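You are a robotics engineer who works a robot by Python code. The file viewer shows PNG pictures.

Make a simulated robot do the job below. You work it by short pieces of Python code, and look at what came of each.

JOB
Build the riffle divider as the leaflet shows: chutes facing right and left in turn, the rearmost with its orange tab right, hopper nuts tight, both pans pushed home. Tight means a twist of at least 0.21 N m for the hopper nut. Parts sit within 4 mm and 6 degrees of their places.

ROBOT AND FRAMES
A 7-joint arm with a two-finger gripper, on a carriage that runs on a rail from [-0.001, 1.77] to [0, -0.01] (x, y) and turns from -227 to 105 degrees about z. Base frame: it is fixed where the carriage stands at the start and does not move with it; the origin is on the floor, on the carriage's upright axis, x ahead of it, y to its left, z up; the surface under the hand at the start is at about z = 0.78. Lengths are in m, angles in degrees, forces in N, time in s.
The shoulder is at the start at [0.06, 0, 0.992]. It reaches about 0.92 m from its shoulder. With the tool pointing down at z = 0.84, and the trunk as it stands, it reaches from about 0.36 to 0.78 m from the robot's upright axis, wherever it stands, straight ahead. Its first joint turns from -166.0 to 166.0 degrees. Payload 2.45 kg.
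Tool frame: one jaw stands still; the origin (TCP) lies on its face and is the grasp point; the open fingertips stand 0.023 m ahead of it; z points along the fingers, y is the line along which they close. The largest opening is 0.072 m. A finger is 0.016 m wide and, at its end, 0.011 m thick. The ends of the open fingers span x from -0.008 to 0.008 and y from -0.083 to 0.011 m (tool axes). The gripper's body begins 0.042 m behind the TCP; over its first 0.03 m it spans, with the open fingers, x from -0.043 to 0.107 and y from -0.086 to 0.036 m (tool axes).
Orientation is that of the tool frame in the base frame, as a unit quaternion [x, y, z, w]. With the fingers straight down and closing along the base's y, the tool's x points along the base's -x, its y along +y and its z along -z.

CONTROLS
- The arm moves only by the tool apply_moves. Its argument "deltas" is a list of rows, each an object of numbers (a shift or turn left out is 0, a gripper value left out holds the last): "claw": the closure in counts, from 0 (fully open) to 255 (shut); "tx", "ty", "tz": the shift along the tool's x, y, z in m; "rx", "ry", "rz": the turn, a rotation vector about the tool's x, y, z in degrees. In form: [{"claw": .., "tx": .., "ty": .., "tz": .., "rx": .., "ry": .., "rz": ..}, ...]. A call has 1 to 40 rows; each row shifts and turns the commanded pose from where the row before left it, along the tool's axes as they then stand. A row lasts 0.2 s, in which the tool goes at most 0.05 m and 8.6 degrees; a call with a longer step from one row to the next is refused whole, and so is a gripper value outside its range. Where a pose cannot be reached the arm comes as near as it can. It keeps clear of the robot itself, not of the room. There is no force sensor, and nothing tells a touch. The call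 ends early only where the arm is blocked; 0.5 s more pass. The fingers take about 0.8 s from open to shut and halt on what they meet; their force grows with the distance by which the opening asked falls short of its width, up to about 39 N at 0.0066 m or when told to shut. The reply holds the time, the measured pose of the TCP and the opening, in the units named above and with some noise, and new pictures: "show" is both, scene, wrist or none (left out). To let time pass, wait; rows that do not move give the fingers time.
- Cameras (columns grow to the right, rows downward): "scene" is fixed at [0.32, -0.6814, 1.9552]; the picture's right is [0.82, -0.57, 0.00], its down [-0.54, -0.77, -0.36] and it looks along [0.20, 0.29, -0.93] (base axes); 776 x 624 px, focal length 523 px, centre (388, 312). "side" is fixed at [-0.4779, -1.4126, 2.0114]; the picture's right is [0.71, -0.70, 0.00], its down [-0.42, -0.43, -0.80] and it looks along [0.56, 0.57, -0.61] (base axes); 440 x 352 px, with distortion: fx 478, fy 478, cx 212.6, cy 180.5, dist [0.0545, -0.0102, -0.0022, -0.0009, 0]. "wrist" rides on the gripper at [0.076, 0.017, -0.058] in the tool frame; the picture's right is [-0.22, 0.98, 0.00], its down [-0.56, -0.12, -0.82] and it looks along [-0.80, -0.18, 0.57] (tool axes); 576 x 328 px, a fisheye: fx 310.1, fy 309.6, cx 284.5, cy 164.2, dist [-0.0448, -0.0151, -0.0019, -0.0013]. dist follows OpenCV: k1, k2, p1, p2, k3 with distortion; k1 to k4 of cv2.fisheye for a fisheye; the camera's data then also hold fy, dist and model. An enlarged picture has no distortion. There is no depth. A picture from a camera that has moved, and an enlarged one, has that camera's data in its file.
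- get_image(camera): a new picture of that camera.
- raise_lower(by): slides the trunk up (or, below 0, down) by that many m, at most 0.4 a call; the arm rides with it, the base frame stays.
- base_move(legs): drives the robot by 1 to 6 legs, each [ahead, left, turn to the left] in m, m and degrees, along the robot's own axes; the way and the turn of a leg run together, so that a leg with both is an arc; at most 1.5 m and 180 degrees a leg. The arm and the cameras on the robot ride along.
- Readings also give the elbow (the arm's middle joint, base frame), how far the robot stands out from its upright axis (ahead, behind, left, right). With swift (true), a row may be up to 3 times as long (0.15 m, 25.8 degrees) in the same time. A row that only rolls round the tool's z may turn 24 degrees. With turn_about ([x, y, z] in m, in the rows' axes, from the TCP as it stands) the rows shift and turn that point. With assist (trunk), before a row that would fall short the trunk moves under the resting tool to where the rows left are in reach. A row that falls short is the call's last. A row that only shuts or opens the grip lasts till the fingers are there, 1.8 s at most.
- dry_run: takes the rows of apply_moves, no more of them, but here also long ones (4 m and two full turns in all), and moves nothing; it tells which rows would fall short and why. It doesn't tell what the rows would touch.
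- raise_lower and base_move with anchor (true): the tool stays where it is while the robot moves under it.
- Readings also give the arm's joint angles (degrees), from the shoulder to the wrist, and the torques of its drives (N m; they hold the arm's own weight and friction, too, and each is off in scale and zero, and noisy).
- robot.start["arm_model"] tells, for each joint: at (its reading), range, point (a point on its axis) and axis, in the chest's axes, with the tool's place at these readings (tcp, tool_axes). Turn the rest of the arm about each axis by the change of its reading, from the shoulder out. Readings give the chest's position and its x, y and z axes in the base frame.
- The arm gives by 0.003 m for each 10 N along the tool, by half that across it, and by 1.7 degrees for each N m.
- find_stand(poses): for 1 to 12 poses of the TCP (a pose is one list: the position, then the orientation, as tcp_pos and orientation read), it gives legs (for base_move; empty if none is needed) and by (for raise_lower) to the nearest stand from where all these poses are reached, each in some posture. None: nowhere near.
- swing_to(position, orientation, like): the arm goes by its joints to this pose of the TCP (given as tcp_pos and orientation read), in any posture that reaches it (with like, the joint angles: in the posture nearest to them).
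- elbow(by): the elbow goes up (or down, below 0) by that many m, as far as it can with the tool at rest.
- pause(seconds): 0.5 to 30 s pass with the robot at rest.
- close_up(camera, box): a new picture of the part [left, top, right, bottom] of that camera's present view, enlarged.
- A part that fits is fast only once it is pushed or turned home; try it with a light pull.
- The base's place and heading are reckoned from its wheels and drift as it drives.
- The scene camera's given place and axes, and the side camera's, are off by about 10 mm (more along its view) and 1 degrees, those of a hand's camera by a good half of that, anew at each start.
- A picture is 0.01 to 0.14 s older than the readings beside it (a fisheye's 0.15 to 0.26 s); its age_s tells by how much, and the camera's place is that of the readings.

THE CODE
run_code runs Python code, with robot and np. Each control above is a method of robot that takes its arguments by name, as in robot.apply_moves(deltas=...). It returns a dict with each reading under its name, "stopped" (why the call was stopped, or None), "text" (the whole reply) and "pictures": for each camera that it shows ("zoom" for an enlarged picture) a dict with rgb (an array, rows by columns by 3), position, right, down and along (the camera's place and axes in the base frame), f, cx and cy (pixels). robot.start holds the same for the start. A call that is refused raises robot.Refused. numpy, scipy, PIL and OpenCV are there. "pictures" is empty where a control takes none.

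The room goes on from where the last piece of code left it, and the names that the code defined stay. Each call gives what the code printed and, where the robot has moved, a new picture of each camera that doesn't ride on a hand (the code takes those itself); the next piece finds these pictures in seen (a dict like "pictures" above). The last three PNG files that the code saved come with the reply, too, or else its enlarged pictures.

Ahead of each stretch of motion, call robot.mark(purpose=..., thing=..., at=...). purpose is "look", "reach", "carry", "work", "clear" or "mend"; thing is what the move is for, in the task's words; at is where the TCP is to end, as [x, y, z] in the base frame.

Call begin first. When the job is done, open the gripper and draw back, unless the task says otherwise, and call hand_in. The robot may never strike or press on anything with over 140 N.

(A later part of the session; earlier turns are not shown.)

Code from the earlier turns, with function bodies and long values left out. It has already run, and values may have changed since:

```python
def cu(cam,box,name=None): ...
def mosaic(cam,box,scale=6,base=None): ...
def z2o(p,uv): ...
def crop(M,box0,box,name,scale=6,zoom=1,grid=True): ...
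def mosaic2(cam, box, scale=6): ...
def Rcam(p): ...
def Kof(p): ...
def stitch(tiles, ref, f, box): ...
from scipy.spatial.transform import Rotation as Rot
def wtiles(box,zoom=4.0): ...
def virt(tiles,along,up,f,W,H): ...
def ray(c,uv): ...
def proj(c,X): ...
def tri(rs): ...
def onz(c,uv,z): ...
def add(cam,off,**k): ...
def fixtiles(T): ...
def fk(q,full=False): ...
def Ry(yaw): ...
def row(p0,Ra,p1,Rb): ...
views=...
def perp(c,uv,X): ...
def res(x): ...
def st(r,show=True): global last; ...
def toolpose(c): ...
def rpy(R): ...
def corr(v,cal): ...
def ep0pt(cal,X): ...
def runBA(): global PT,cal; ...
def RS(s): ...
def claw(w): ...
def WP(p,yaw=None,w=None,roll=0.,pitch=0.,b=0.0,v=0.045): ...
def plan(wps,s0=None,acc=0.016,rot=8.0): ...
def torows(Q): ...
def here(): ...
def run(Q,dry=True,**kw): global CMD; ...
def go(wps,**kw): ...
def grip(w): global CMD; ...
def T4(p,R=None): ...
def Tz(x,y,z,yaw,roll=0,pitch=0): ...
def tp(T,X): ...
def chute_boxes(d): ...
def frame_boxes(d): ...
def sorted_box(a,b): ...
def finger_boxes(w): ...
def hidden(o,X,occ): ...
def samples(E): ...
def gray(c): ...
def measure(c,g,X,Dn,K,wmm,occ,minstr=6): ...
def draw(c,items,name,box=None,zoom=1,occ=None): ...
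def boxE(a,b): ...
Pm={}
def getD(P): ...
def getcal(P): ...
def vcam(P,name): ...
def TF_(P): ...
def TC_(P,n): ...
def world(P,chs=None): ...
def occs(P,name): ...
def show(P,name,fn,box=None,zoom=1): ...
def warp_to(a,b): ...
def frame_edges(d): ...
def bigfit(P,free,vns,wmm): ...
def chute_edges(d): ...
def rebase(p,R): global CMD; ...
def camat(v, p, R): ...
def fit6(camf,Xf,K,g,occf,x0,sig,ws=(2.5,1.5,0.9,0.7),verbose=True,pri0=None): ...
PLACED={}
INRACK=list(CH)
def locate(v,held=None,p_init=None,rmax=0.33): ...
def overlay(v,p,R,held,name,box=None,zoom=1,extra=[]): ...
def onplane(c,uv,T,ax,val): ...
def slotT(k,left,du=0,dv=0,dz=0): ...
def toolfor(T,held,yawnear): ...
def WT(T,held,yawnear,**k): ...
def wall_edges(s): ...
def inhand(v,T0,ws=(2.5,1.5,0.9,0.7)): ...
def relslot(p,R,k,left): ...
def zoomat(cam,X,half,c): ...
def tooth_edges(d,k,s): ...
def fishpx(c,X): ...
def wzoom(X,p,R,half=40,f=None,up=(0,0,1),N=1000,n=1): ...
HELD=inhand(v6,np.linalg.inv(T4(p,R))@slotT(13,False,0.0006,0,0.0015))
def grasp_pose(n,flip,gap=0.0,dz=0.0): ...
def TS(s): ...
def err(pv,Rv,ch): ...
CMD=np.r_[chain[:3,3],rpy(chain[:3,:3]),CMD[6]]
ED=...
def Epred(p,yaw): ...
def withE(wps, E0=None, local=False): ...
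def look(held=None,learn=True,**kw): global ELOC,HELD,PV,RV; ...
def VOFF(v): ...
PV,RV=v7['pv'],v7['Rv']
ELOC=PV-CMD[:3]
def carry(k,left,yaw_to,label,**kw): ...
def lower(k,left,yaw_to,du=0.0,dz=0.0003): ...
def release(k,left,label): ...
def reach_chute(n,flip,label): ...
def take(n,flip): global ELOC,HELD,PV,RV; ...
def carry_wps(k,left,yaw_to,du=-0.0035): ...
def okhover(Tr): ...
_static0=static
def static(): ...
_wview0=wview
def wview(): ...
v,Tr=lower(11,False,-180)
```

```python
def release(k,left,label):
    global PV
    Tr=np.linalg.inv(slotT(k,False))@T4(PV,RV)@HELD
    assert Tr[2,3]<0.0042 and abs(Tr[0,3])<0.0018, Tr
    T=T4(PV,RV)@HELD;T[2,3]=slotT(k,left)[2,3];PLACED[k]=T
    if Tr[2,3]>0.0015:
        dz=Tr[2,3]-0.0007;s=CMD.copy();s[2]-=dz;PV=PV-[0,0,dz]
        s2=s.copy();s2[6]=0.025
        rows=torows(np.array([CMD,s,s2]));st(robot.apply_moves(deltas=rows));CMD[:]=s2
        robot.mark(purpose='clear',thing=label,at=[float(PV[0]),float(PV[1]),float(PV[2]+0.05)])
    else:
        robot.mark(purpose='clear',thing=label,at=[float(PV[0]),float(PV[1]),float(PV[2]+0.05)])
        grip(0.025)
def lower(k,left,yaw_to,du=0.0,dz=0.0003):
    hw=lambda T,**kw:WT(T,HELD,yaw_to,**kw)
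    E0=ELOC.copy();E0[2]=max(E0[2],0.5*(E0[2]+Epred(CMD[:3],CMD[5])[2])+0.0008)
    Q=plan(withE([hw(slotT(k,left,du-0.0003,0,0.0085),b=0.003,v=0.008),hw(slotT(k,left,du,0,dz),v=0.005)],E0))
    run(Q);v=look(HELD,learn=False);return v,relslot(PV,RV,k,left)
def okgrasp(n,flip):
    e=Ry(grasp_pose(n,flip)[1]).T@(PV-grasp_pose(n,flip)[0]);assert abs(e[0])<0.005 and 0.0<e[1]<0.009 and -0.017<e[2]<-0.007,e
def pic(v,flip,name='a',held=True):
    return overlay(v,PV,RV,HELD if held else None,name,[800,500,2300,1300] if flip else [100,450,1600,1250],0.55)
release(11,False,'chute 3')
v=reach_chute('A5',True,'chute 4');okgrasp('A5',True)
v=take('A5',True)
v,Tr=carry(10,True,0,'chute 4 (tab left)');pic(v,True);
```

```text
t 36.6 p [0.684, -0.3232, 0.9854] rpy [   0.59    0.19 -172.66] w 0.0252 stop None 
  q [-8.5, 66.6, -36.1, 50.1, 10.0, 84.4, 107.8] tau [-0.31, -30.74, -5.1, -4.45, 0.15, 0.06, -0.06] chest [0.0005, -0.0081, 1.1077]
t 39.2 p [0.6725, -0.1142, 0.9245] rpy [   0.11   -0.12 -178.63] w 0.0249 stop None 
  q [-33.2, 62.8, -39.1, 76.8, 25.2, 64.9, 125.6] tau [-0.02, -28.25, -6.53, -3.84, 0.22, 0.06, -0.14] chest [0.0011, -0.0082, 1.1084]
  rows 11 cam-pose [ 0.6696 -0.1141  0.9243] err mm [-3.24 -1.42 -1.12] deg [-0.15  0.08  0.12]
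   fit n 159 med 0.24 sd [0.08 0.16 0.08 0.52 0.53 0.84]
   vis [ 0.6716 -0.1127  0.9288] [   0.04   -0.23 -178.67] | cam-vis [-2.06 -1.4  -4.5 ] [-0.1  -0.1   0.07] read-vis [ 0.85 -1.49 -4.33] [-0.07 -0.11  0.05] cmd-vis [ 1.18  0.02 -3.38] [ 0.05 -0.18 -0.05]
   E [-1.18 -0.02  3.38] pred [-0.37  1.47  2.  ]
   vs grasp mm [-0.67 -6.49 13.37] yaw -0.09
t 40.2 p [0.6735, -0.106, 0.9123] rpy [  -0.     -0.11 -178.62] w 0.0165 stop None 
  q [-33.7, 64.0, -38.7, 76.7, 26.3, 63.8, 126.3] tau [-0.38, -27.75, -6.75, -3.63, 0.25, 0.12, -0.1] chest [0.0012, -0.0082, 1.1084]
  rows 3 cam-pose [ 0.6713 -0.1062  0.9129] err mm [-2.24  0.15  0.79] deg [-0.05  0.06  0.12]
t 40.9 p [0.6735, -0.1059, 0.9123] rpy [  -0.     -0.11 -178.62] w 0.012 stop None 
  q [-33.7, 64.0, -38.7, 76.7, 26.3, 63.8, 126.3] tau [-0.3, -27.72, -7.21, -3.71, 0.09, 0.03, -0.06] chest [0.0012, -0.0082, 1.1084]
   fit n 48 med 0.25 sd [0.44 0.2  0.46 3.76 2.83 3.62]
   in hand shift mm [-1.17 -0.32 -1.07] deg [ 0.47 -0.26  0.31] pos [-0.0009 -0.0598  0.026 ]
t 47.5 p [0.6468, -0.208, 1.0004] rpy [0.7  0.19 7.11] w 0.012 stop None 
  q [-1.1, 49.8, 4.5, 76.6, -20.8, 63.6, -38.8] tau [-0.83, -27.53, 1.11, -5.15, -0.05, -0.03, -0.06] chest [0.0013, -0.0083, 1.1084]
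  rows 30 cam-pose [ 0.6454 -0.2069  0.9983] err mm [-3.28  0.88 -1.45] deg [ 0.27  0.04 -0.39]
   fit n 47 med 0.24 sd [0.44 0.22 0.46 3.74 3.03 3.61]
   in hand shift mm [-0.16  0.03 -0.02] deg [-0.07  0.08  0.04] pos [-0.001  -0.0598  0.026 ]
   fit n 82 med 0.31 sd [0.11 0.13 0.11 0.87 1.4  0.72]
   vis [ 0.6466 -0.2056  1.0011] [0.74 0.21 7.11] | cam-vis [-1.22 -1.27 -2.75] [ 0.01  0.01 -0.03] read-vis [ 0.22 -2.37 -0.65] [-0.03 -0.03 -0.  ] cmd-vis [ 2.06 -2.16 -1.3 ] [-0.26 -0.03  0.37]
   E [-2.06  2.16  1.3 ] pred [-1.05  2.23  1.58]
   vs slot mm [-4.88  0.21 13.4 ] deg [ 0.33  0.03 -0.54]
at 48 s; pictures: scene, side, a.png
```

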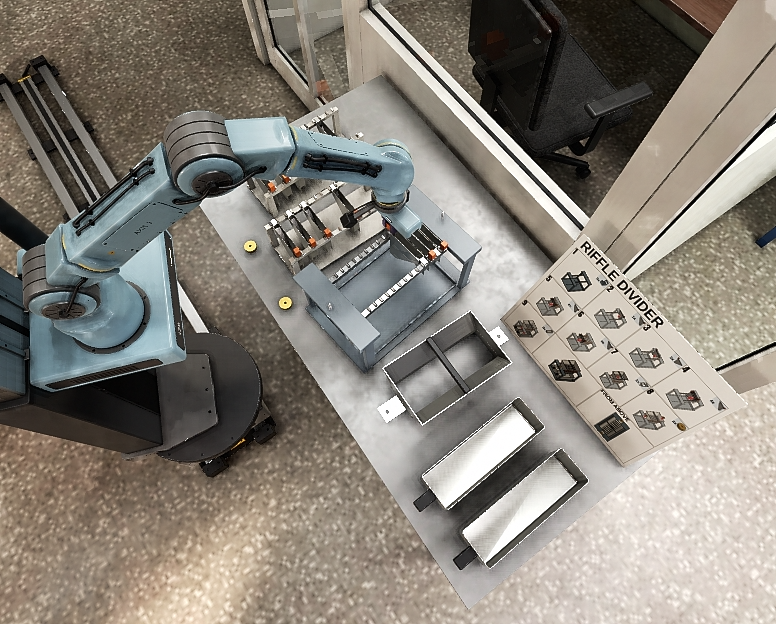

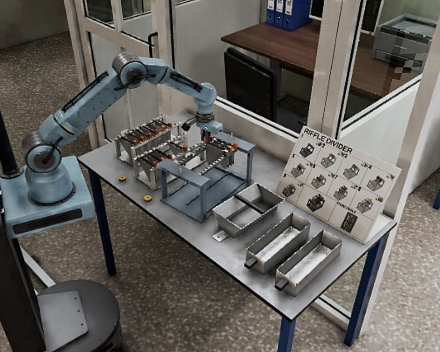

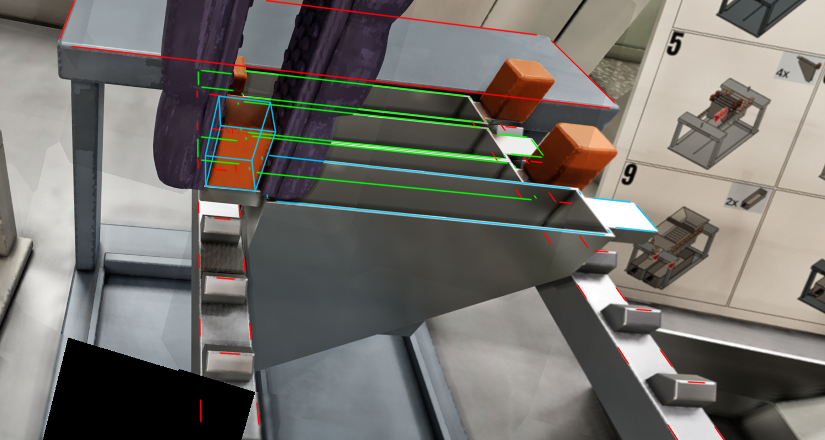

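```python
import io,contextlib
def quiet(f,*a,**k):
    b=io.StringIO()
    try:
        with contextlib.redirect_stdout(b): return f(*a,**k)
    except BaseException:
        print(b.getvalue()[-2500:]);raise
    finally:
        for l in b.getvalue().splitlines():
            if l.startswith('   vs') or l.startswith('   E ') or l.startswith('   in hand'): print(l)
def cycle(num,n,flip,left,yaw_to):
    k=14-num;label='chute %d (tab %s)'%(num,'left' if left else 'right');print(label)
    v=quiet(reach_chute,n,flip,'chute %d'%num);okgrasp(n,flip)
    v=quiet(take,n,flip)
    v,Tr=quiet(carry,k,left,yaw_to,label);pic(v,flip);okhover(Tr)
    v,Tr=quiet(lower,k,left,yaw_to);pic(v,flip);print('   t',last['time'],last['joint torques'])
    return v,Tr
okhover(Tr)
v,Tr=quiet(lower,10,True,0);pic(v,True,'b');print(last['joint torques'])
quiet(release,10,True,'chute 4')
v,Tr=cycle(5,'B5',False,False,0)
```

```text
in hand shift mm [ 0.02 -0.02 -0.06] deg [ 0.07 -0.02 -0.02] pos [-0.0011 -0.0598  0.0259]
   E [-1.3   1.    1.11] pred [-1.52  2.15  1.42]
   vs slot mm [ 0.25 -1.34 -0.41] deg [-0.25 -0.08 -0.33]
[0.34, -26.79, 1.48, -4.96, 0.15, 0.16, -0.14]
chute 5 (tab right)
   E [-0.26  0.93  2.88] pred [-2.78  0.53  2.05]
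   vs grasp mm [ 2.16  5.38 12.85] yaw 0.01
   in hand shift mm [-1.25 -0.14 -1.55] deg [-0.21 -0.07 -0.37] pos [-0.0009  0.0469  0.0258]
   in hand shift mm [ 0.15  0.15 -0.17] deg [ 0.06 -0.1   0.06] pos [-0.0008  0.047   0.0256]
   E [-0.9   1.51  2.42] pred [-0.88  2.42  1.45]
   vs slot mm [-3.53 -0.73 15.16] deg [ 0.02 -0.08 -0.27]
   in hand shift mm [ 0.16  0.07 -0.18] deg [ 0.1  -0.05  0.06] pos [-0.0007  0.0471  0.0256]
   E [-1.06  2.51  4.52] pred [-0.87  1.98  1.84]
   vs slot mm [0.09 1.11 2.05] deg [-0.03 -0.14 -0.28]
   t 59.4 [-0.28, -28.71, 0.9, -5.74, 0.04, -0.14, -0.06]
at 59 s; pictures: scene, side, b.png, a.png
```

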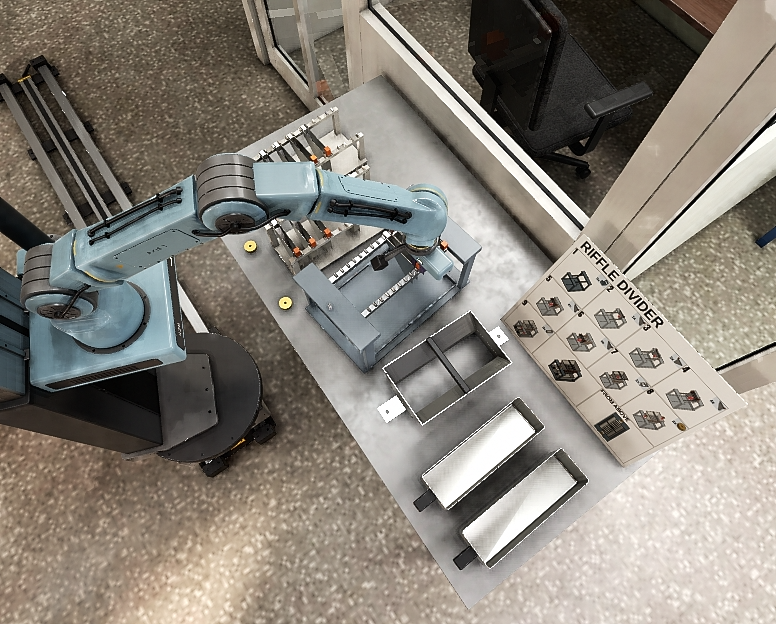

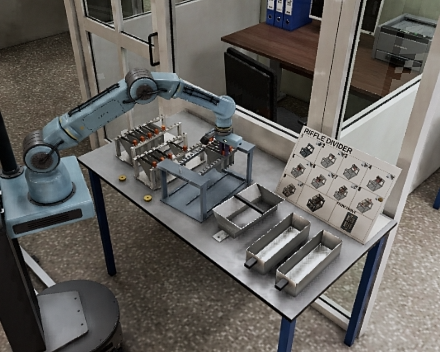

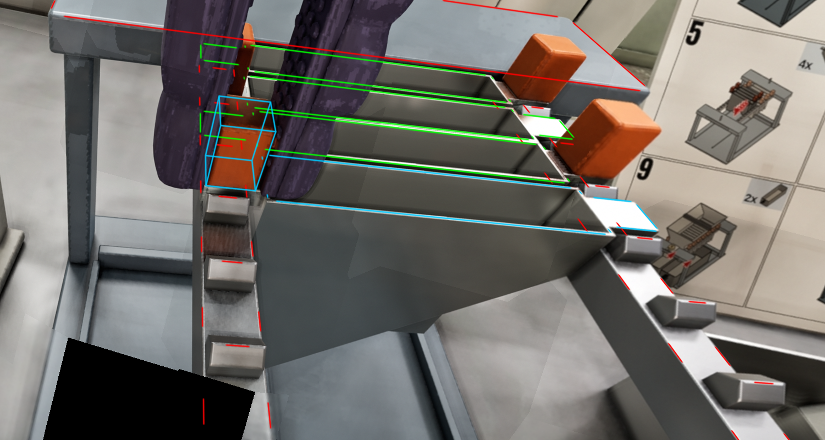

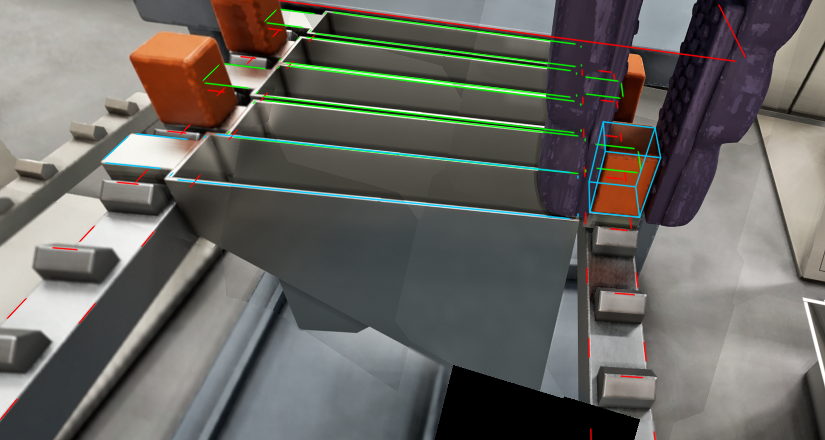

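```python
quiet(release,9,False,'chute 5')
v,Tr=cycle(6,'B4',False,True,-180);pic(v,False,'b')
quiet(release,8,True,'chute 6')
v,Tr=cycle(7,'A4',True,False,-180)
```

```text
chute 6 (tab left)
   E [-2.86  1.58  2.53] pred [-1.47  0.84  2.28]
   vs grasp mm [-1.76  5.72 12.24] yaw 0.02
   in hand shift mm [ 0.03 -0.21 -1.06] deg [-0.27 -0.13 -0.44] pos [0.0004 0.0468 0.0262]
   in hand shift mm [ 0.22  0.   -0.1 ] deg [-0.03  0.05 -0.06] pos [0.0007 0.0468 0.0261]
   E [-0.49  1.67  3.97] pred [-0.71  1.28  2.11]
   vs slot mm [-2.97  0.3  16.07] deg [-0.14 -0.04  0.04]
   in hand shift mm [ 0.6  -0.91 -0.71] deg [-0.1   0.12 -0.08] pos [0.0014 0.0459 0.0253]
   E [-0.83  1.68  5.93] pred [-0.58  1.41  2.95]
   vs slot mm [0.45 0.94 2.89] deg [-0.23 -0.18  0.18]
   t 72.4 [0.13, -24.02, -5.27, -3.9, 0.27, 0.42, -0.14]
chute 7 (tab right)
   E [-0.53  1.51  3.24] pred [-0.89  0.85  2.9 ]
   vs grasp mm [ 0.49 -4.35 12.3 ] yaw 0.13
   in hand shift mm [-0.84 -0.49 -1.23] deg [ 0.65 -0.14  0.61] pos [-0.0003 -0.06    0.0257]
   in hand shift mm [-0.06  0.04  0.06] deg [-0.02 -0.05  0.02] pos [-0.0004 -0.06    0.0258]
   E [-0.6   1.45  4.05] pred [-0.55  1.75  1.8 ]
   vs slot mm [-3.52 -0.51 15.74] deg [-0.4   0.17 -0.19]
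   in hand shift mm [-0.09 -0.1   0.08] deg [ 0.02 -0.01 -0.07] pos [-0.0005 -0.0601  0.0258]
   E [-1.02  0.28  6.22] pred [-0.55  1.56  2.75]
   vs slot mm [-0.38 -1.01  2.19] deg [-0.08  0.1  -0.3 ]
   t 81.5 [-0.6, -26.81, -5.87, -4.41, 0.28, -0.11, -0.07]
at 81 s; pictures: scene, side, b.png, a.png
```

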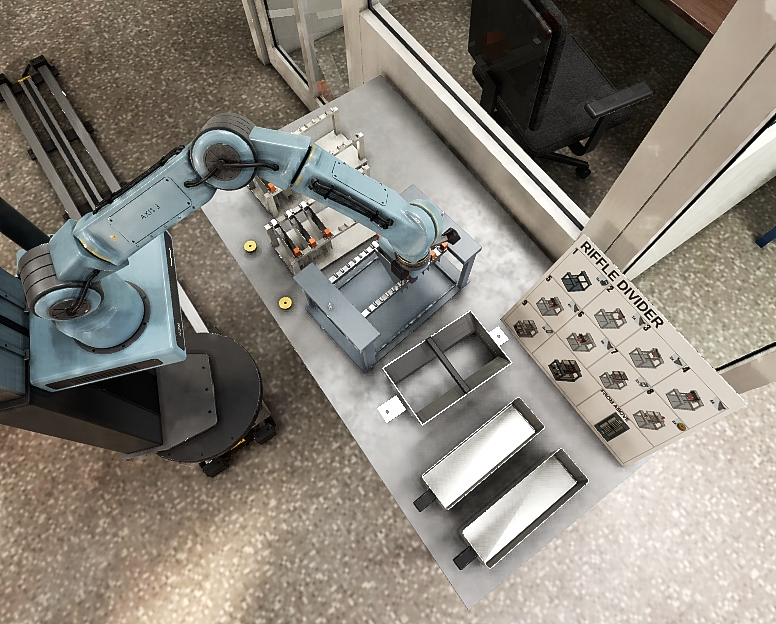

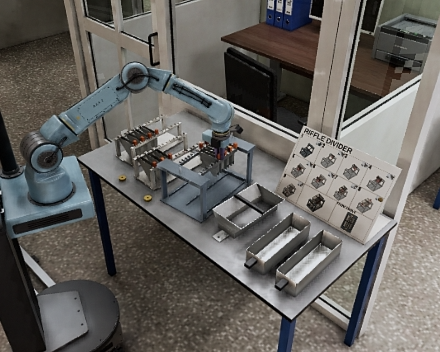

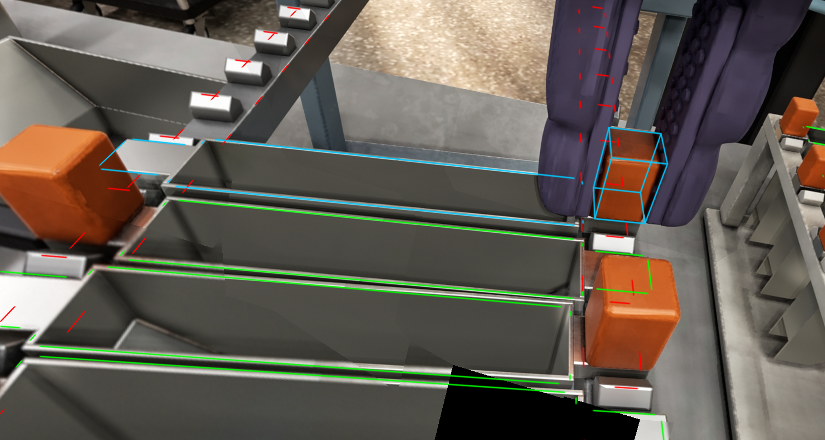

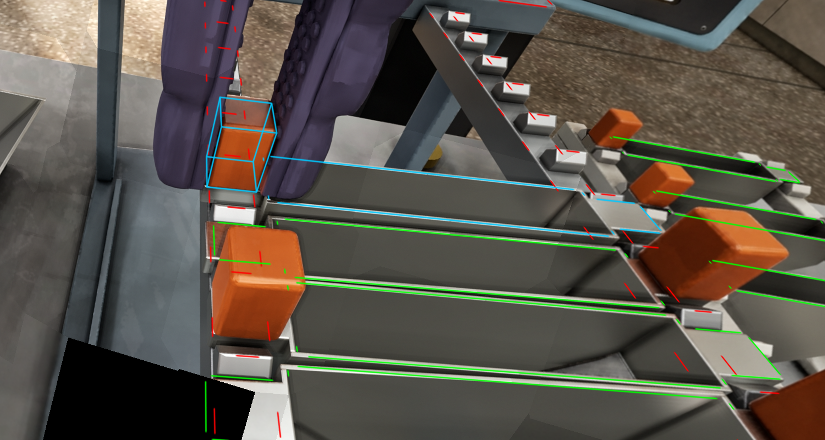

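```python
GZ=0.0055+0.023
quiet(release,7,False,'chute 7')
v,Tr=cycle(8,'A2',True,True,0)
quiet(release,6,True,'chute 8')
v,Tr=cycle(9,'B3',False,False,0);pic(v,False,'b')
quiet(release,5,False,'chute 9')
v,Tr=cycle(10,'B2',False,True,-180)
```

```text
chute 8 (tab left)
   E [-2.21  1.29  3.5 ] pred [-1.03  1.33  3.25]
   vs grasp mm [-1.05 -5.05 12.22] yaw 0.02
   in hand shift mm [-1.23  0.04 -0.82] deg [ 0.46 -0.19  0.3 ] pos [-0.001  -0.0594  0.0272]
   in hand shift mm [-0.22 -0.13  0.08] deg [-0.12 -0.05  0.01] pos [-0.0012 -0.0596  0.0274]
   E [-2.23  0.43  1.59] pred [-1.78  2.16  1.82]
   vs slot mm [-4.1  -1.82 13.63] deg [ 0.06 -0.16 -0.23]
   in hand shift mm [-0.04 -0.16  0.03] deg [-0.04 -0.01 -0.01] pos [-0.0013 -0.0597  0.0275]
   E [-1.2   0.31  4.48] pred [-1.95  1.4   1.6 ]
   vs slot mm [ 0.9  -0.45  2.41] deg [-0.   -0.24 -0.23]
   t 93.9 [0.55, -24.49, 0.55, -5.16, -0.06, -0.05, -0.17]
chute 9 (tab right)
   E [-2.71  0.82  5.94] pred [-2.34  1.29  2.47]
   vs grasp mm [-0.73  4.52 15.46] yaw 0.16
   in hand shift mm [-0.33 -0.46 -2.94] deg [-0.98 -0.13 -0.92] pos [0.0005 0.0467 0.0247]
   in hand shift mm [ 0.32  0.13 -0.37] deg [ 0.2  -0.12  0.11] pos [0.0007 0.0468 0.0245]
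   E [1.17 0.93 3.26] pred [-1.42  1.49  2.19]
   vs slot mm [-0.84 -0.85 15.1 ] deg [-0.36  0.17 -0.68]
   in hand shift mm [ 0.16  0.16 -0.26] deg [ 0.28 -0.    0.18] pos [0.0007 0.0469 0.0245]
   E [1.3  0.69 6.05] pred [-0.16  1.24  2.58]
   vs slot mm [-0.06 -0.23  2.56] deg [-0.43 -0.25  0.16]
   t 104.4 [1.78, -24.12, -1.55, -3.72, -0.5, 0.14, -0.05]
chute 10 (tab left)
   E [-1.06  0.02  2.45] pred [-2.65  1.08  4.25]
   vs grasp mm [ 1.24  3.93 10.15] yaw -0.23
   in hand shift mm [-0.3  -0.18 -1.74] deg [-0.26 -0.09 -0.49] pos [0.0001 0.0469 0.0265]
   in hand shift mm [ 0.73 -0.7  -0.76] deg [-0.55  0.29  0.02] pos [0.0009 0.0463 0.0252]
   E [0.03 0.35 2.95] pred [-0.89  1.34  3.9 ]
   vs slot mm [-1.85 -0.48 14.26] deg [-0.51 -0.4   0.04]
   in hand shift mm [ 0.14  0.16 -0.1 ] deg [ 0.03  0.06 -0.17] pos [0.0012 0.0464 0.0252]
   E [-0.22  0.79  4.65] pred [-0.49  0.93  3.4 ]
   vs slot mm [0.26 0.17 1.26] deg [-0.23  0.07  0.41]
   t 117.5 [0.0, -20.38, -6.2, -2.54, 0.18, -0.01, -0.04]
at 118 s; pictures: scene, side, b.png, a.png
```

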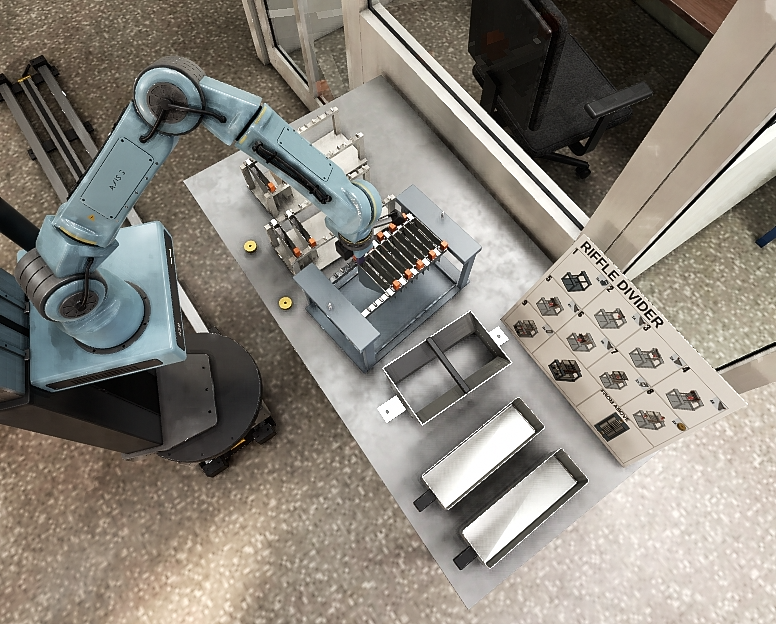

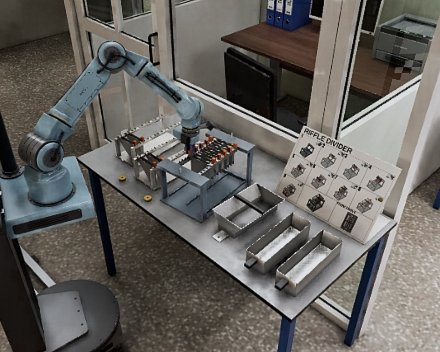

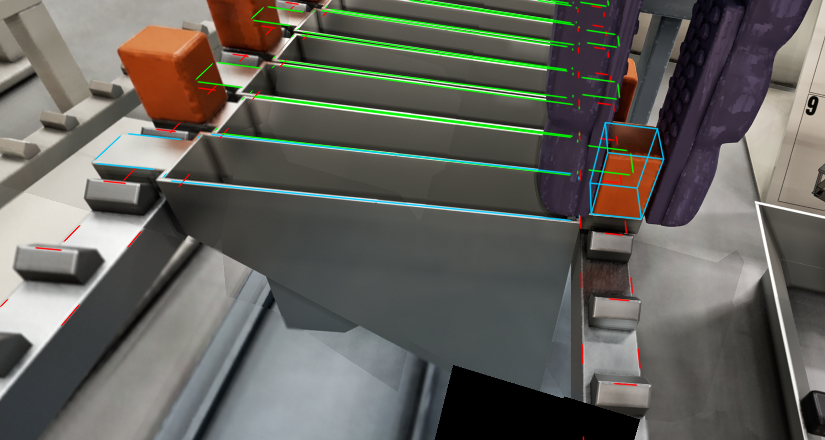

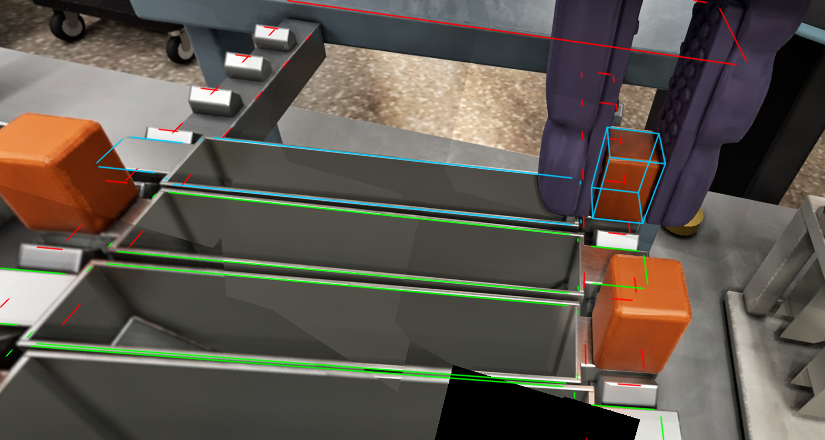

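```python
def inhand(v,T0,tight=False):
    d=getD(Pm);c=camat(v,np.zeros(3),np.eye(3));s=np.sign(tp(np.linalg.inv(T0),c['position'])[0])
    X,Dn,K=samples(chute_edges(d)+wall_edges(s));piv=np.array([0,-0.053,0.01])
    def TT(x):
        R=Rot.from_rotvec(x[3:]).as_matrix()@T0[:3,:3];return T4(tp(T0,piv)+x[:3]-R@piv,R)
    Ti=np.linalg.inv(T4(v['read'],v['R']));others=[(Ti@T,chute_boxes(d)[-1:]) for T in PLACED.values()]
    sig=np.array([.0003,.0003,.0003,.004,.003,.004]) if tight else np.array([.001,.001,.001,.005,.003,.005])
    x,sd=fit6(lambda x:c,lambda x:(tp(TT(x),X),Dn@TT(x)[:3,:3].T),K,gray(v['cam']),lambda x:[(np.eye(4),finger_boxes(v['wd'])),(TT(x),chute_boxes(d)[-1:])]+others,np.zeros(6),sig,ws=(1.0,0.7) if tight else (3,2,1.2,0.8,0.7))
    print('   in hand shift mm',(x[:3]*1000).round(2),'deg',np.degrees(x[3:]).round(2),'pos',TT(x)[:3,3]);return TT(x)
def look(held=None,learn=True):
    global ELOC,HELD,PV,RV
    v=wview()
    if held is not None: HELD=held=inhand(v,held,True)
    PV,RV=locate(v,held,p_init=0.3*(v['cmd'][:3]+Epred(v['cmd'][:3],v['cmd'][5]))+0.35*(v['p']+v['read'])+0.7*VOFF(v))
    ELOC=PV-CMD[:3];print('   E',(ELOC*1000).round(2),'pred',(Epred(CMD[:3],CMD[5])*1000).round(2))
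    if learn: ED.append((CMD[:3].copy(),CMD[5],ELOC.copy()))
    return v
_take0=take
def take(n,flip):
    ELOC[2]=min(ELOC[2],0.5*(ELOC[2]+Epred(CMD[:3],CMD[5])[2]));return _take0(n,flip)
def okhover(Tr):
    e=Rot.from_matrix(Tr[:3,:3]).as_euler('xyz',degrees=True)
    assert -0.009<Tr[0,3]<0.0005 and abs(Tr[1,3])<0.004 and 0.009<Tr[2,3]<0.02 and np.abs(e).max()<1.5
def cycle(num,n,flip,left,yaw_to):
    k=14-num;label='chute %d (tab %s)'%(num,'left' if left else 'right');print(label)
    v=quiet(reach_chute,n,flip,'chute %d'%num);okgrasp(n,flip)
    v=quiet(take,n,flip)
    v,Tr=quiet(carry,k,left,yaw_to,label,du=-0.005);pic(v,flip);okhover(Tr)
    v,Tr=quiet(lower,k,left,yaw_to);pic(v,flip);print('   t',last['time'],last['joint torques'])
    return v,Tr
quiet(release,4,True,'chute 10')
v,Tr=cycle(11,'A1',True,False,-180);pic(v,True,'b')
quiet(release,3,False,'chute 11')
v,Tr=cycle(12,'A0',True,True,0)
```

```text
chute 11 (tab right)
   E [-1.86 -0.47  2.97] pred [-1.49  0.83  3.41]
   vs grasp mm [-0.24 -6.29 11.53] yaw -0.08
   in hand shift mm [-0.62 -0.31 -1.76] deg [ 0.33 -0.1   0.  ] pos [-0.0006 -0.0598  0.0264]
   in hand shift mm [0.02 0.21 0.06] deg [-0.01  0.04  0.07] pos [-0.0005 -0.0596  0.0265]
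   E [-0.16  0.72  3.93] pred [-0.29  0.98  3.18]
   vs slot mm [-4.71 -0.51 14.6 ] deg [-0.07  0.16 -0.26]
   in hand shift mm [-0.01  0.01  0.01] deg [-0.02  0.03  0.02] pos [-0.0005 -0.0595  0.0265]
   E [-0.18  0.12  7.07] pred [-0.24  0.9   3.43]
   vs slot mm [ 0.25 -0.6   2.98] deg [ 0.06 -0.01 -0.34]
   t 126.0 [-0.26, -22.6, -6.64, -3.07, -0.05, -0.15, -0.1]
chute 12 (tab left)
   E [-2.42 -0.6   4.33] pred [-1.65 -0.1   3.31]
   vs grasp mm [-0.65 -5.48 13.  ] yaw -0.11
   in hand shift mm [-1.6   0.21 -0.  ] deg [-0.02 -0.02 -0.32] pos [-0.0019 -0.0592  0.0285]
   in hand shift mm [ 0.01 -0.08  0.01] deg [ 0.01  0.   -0.03] pos [-0.0019 -0.0593  0.0285]
   E [ 0.48 -0.99 -0.48] pred [-1.24  0.62  2.52]
   vs slot mm [-3.59 -1.85 10.91] deg [ 0.05 -0.02 -0.09]
   in hand shift mm [0.05 0.   0.  ] deg [-0.    0.    0.07] pos [-0.0018 -0.0593  0.0285]
   E [ 0.03 -0.38  3.19] pred [-0.48 -0.07  1.03]
   vs slot mm [-0.58  0.54  2.47] deg [-0.04 -0.09 -0.26]
   t 138.4 [-0.74, -23.29, -0.85, -4.83, -0.02, -0.14, -0.11]
at 138 s; pictures: scene, side, b.png, a.png
```

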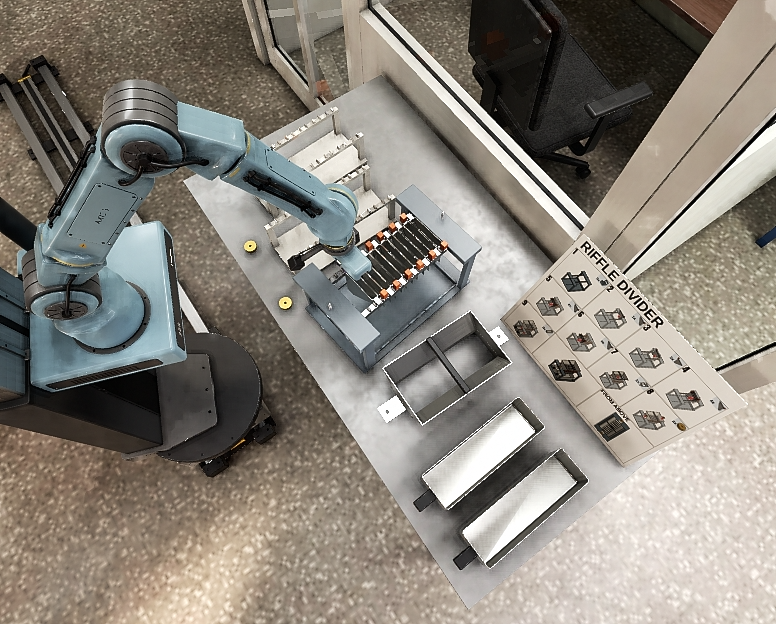

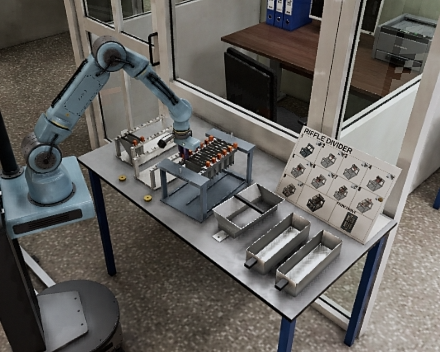

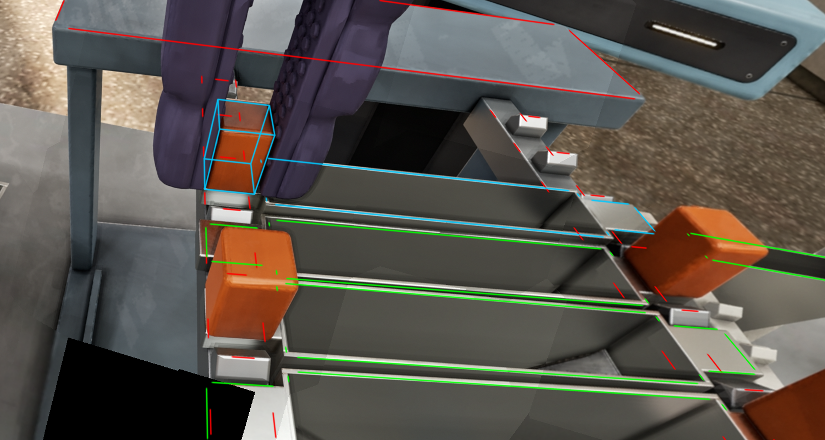

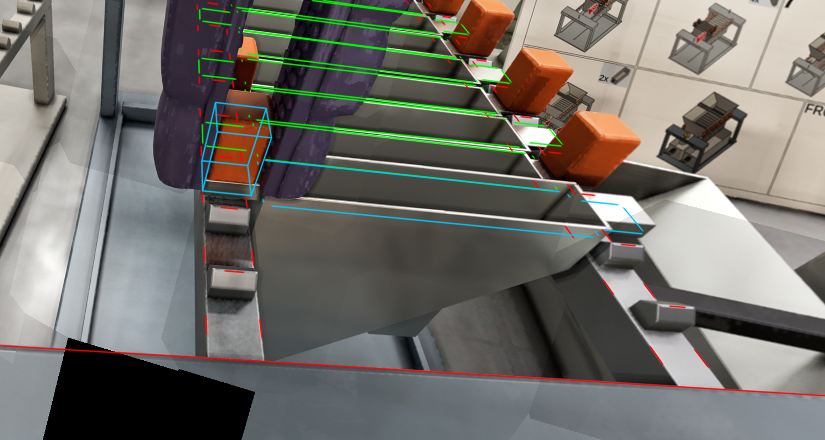

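```python
H1=HELD.copy();H1[:3,3]=[-0.0035,-0.0597,0.0265]
HELD=inhand(v,H1);HELD=inhand(v,HELD);PV,RV=locate(v,HELD,p_init=PV);Tr=relslot(PV,RV,2,True)
overlay(v,PV,RV,HELD,'a',[1000,600,2100,1150],1.1);print(last['joint torques'])
```

```text
fit n 46 med 0.26 sd [0.4  0.43 0.42 3.22 2.31 3.1 ]
   in hand shift mm [ 0.74 -0.35 -0.93] deg [ 0.18 -0.03  0.25] pos [-0.0025 -0.0601  0.0254]
   fit n 46 med 0.22 sd [0.39 0.33 0.41 3.14 2.29 3.01]
   in hand shift mm [ 0.08  0.42 -0.11] deg [ 0.09 -0.03  0.11] pos [-0.0024 -0.0597  0.0252]
   fit n 47 med 0.29 sd [0.24 0.15 0.3  2.16 1.46 1.95]
   vis [ 0.5156 -0.2222  0.9919] [-0.01 -0.06  6.8 ] | cam-vis [-0.12 -0.85 -4.94] [-0.    0.1  -0.02] read-vis [ 0.08 -1.3  -4.69] [ 0.    0.06 -0.04] cmd-vis [ 0.02  0.36 -3.3 ] [-0.    0.03  0.02]
   vs slot mm [-0.06  0.16  5.85] deg [-0.27 -0.13 -0.59]
[-0.74, -23.29, -0.85, -4.83, -0.02, -0.14, -0.11]
at 138 s; pictures: a.png
```

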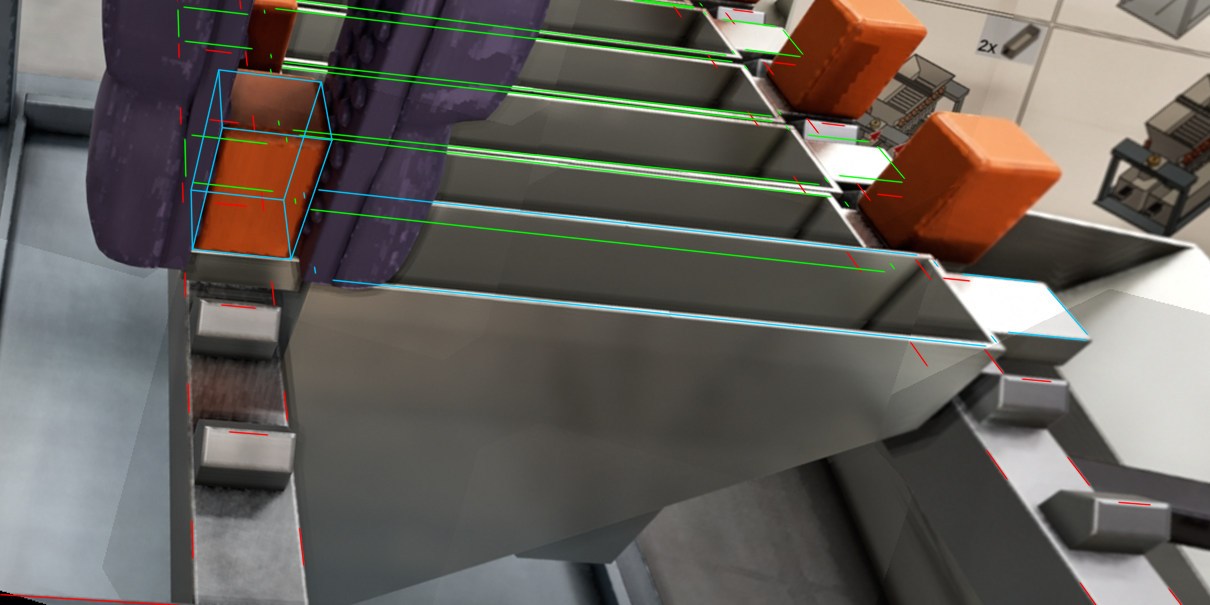

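```python
def score_inhand(v,T):
    d=getD(Pm);c=camat(v,np.zeros(3),np.eye(3));X,Dn,K=samples(chute_edges(d)[:2])
    ok,M,n,sc=measure(c,gray(v['cam']),tp(T,X),Dn@T[:3,:3].T,K,0.4,[(np.eye(4),finger_boxes(v['wd']))],minstr=15);return int(ok.sum())
_inh=inhand
def inhand(v,T0,tight=False):
    if tight:
        T=_inh(v,T0,True)
        if score_inhand(v,T)>=14: return T
        print('   in hand: weak fit, trying again')
    best=None
    for s in(0,-2,2,-4,4):
        T1=T0.copy();T1[:3,3]+=np.array([0.5,0,0.85])*s/1000
        with contextlib.redirect_stdout(io.StringIO()): T=_inh(v,T1,False)
        sc=score_inhand(v,T)
        if best is None or sc>best[0]+1: best=(sc,T)
    T=_inh(v,best[1],False);print('   in hand score',score_inhand(v,T));assert score_inhand(v,T)>=12;return T
print(score_inhand(v,HELD))
ELOC=PV-CMD[:3]
go(withE([WT(slotT(2,True,0,0,0.0008),HELD,0,v=0.005)],ELOC))
v=quiet(look,HELD,False);Tr=relslot(PV,RV,2,True);pic(v,True,'b')
quiet(release,2,True,'chute 12')
v,Tr=cycle(13,'B1',False,False,0)
```

```text
22
t 138.9 p [0.5151, -0.2234, 0.9868] rpy [0.   0.   7.34] w 0.0121 stop None 
  q [-4.0, 37.7, -8.9, 106.7, -1.6, 42.1, -49.3] tau [0.03, -20.39, -0.77, -3.01, 0.04, 0.11, -0.07] chest [0.0003, -0.0087, 1.1091]
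  rows 1 cam-pose [ 0.5141 -0.2228  0.9854] err mm [-1.05 -0.61  1.53] deg [-0.23 -0.17  0.12]
   in hand shift mm [-0.03  0.02  0.02] deg [ 0.01 -0.03  0.03] pos [-0.0024 -0.0597  0.0252]
   E [0.51 0.17 4.05] pred [-0.48 -0.05  1.03]
   vs slot mm [0.47 0.38 1.74] deg [-0.2  -0.13 -0.19]
chute 13 (tab right)
   E [-3.12 -0.1   2.38] pred [-1.85  0.06  3.16]
   vs grasp mm [-1.65  4.84 11.22] yaw -0.18
   in hand shift mm [ 0.05 -0.01 -0.06] deg [ 0.01 -0.08 -0.01] pos [0.0008 0.0471 0.0265]
   in hand score 26
   in hand shift mm [ 0.06  0.01 -0.06] deg [ 0.   -0.01 -0.05] pos [0.0009 0.0471 0.0264]
   E [ 0.04 -0.27  2.98] pred [0.41 0.22 1.93]
   vs slot mm [-5.7  -0.58 14.84] deg [-0.33  0.32  0.06]
   in hand shift mm [ 0.03  0.02 -0.05] deg [-0.06  0.02  0.01] pos [0.0009 0.0471 0.0263]
   E [ 0.88 -0.47  3.37] pred [0.21 0.07 2.41]
   vs slot mm [ 0.69 -0.45  0.13] deg [-0.14  0.22  0.01]
   t 149.2 [-0.06, -20.22, -0.91, -2.65, 0.04, 0.08, -0.11]
at 149 s; pictures: scene, side, b.png, a.png
```

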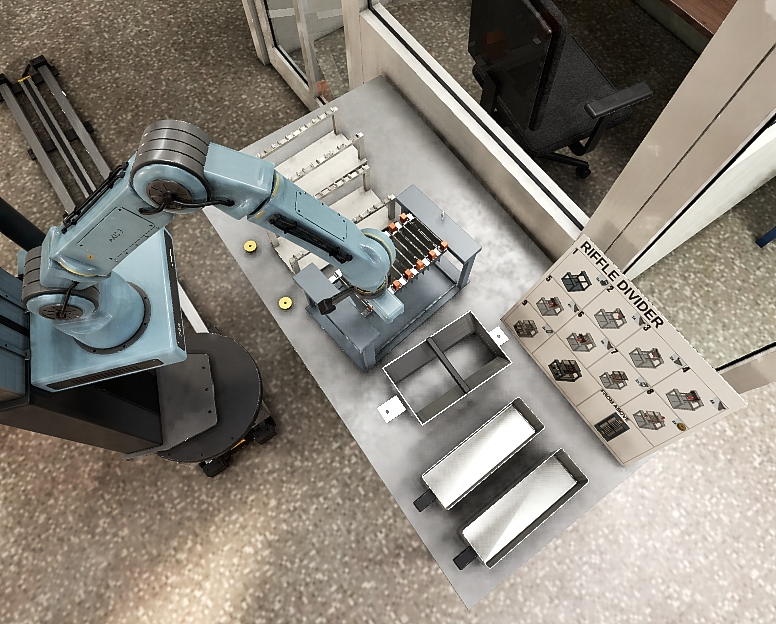

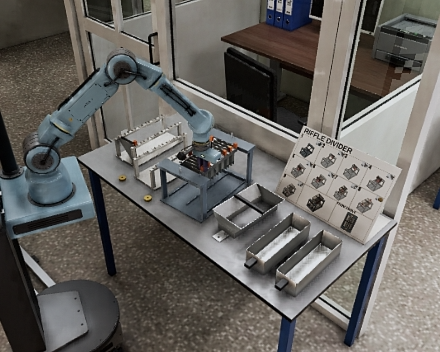

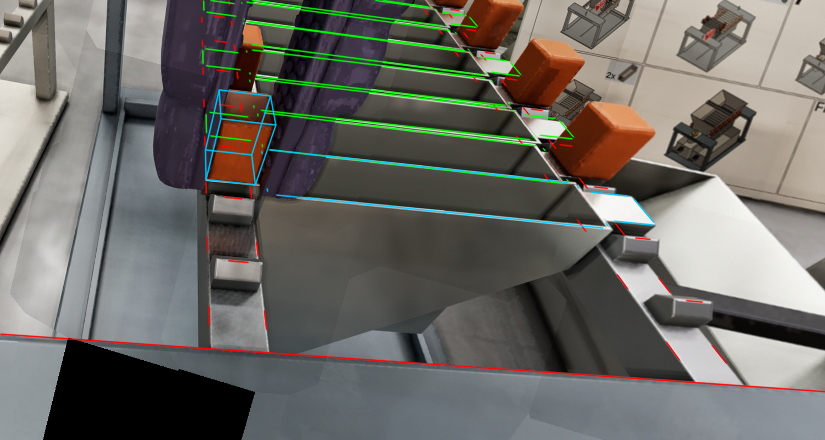

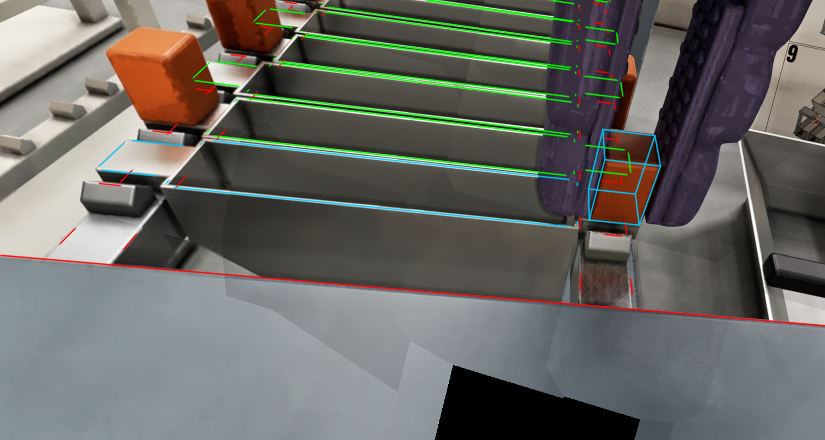

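```python
quiet(release,1,False,'chute 13')
v=quiet(reach_chute,'B0',False,'chute 14');okgrasp('B0',False)
v=quiet(take,'B0',False)
robot.mark(purpose='carry',thing='chute 14 (tab left)',at=[float(a) for a in toolfor(slotT(0,True),HELD,-180)[0]])
wps=carry_wps(0,True,-180)[:3]+[WT(slotT(0,True,0,0.006,0.13),HELD,-180,b=0.012),WT(slotT(0,True,0,0.005,0.101),HELD,-180,v=0.012)]
quiet(run,plan(withE(wps,ELOC),rot=8.4))
v=look(HELD,False);Tr=relslot(PV,RV,0,True)
def fixedzoom(cam,X,half=None):
    base=views['sc' if cam=='scene' else 'sd'];c=vcam(Pm,'sc' if cam=='scene' else 'sd')
    q=(np.array(X)-c['position'])@np.linalg.inv(Rcam(c))
    f0,cx0,cy0,w0,h0=(522.8,388,312,776,624) if cam=='scene' else (478,212.6,180.5,440,352)
    u=np.array([q[0]/q[2]*f0+cx0,q[1]/q[2]*f0+cy0]);hw=w0/12 if half is None else half;hh=hw*h0/w0
    z=cu(cam,[float(u[0]-hw),float(u[1]-hh),float(u[0]+hw),float(u[1]+hh)])
    vv=dict(cam=dict(z),kind=base['kind']);return corr(vv,getcal(Pm))
cs=fixedzoom('scene',tp(slotT(0,True),[0,-0.01,0.04]))
def chute_wire():
    pr=[(-0.0448,0),(0.0448,0),(0.0448,-0.018),(-0.0244,-0.0912),(-0.0448,-0.0912),(-0.0448,0)]
    return [([s*0.008,a[0],a[1]],[s*0.008,b[0],b[1]],'s',6) for s in(1,-1) for a,b in zip(pr[:-1],pr[1:])]
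d=getD(Pm)
draw(cs,[(TF_(Pm),frame_edges(d),(255,0,0)),(PLACED[1],chute_edges(d),(0,255,0)),(T4(PV,RV)@HELD,chute_wire(),(0,200,255))],'a',[160,60,620,560],2.2)
pic(v,False,'b');
```

```text
E [-1.13 -0.91  0.65] pred [-2.5  -0.39  2.62]
   vs grasp mm [ 1.    4.49 10.05] yaw 0.11
   in hand shift mm [ 0.06  0.01 -0.04] deg [ 0.02 -0.06  0.02] pos [0.0002 0.047  0.0281]
   in hand score 26
   fit n 57 med 0.4 sd [0.17 0.11 0.17 2.17 2.4  2.13]
   in hand shift mm [0.06 0.09 0.09] deg [ 0.   -0.09 -0.04] pos [0.0003 0.0471 0.0282]
   fit n 34 med 0.61 sd [0.39 0.44 0.44 2.55 2.82 2.02]
   vis [ 0.4865 -0.2442  1.0885] [   0.27    0.31 -172.49] | cam-vis [-1.13 -0.19 -2.29] [0.04 0.01 0.12] read-vis [-0.42 -1.2  -2.12] [ 0.02 -0.02  0.06] cmd-vis [-0.39  0.42 -1.83] [ 0.27  0.26 -0.27]
   E [ 0.39 -0.42  1.83] pred [-0.3  -0.23  3.26]
   vs slot mm [ 0.92 -5.5  99.74] deg [-0.3  -0.09  0.17]
at 161 s; pictures: scene, side, a.png, b.png
```

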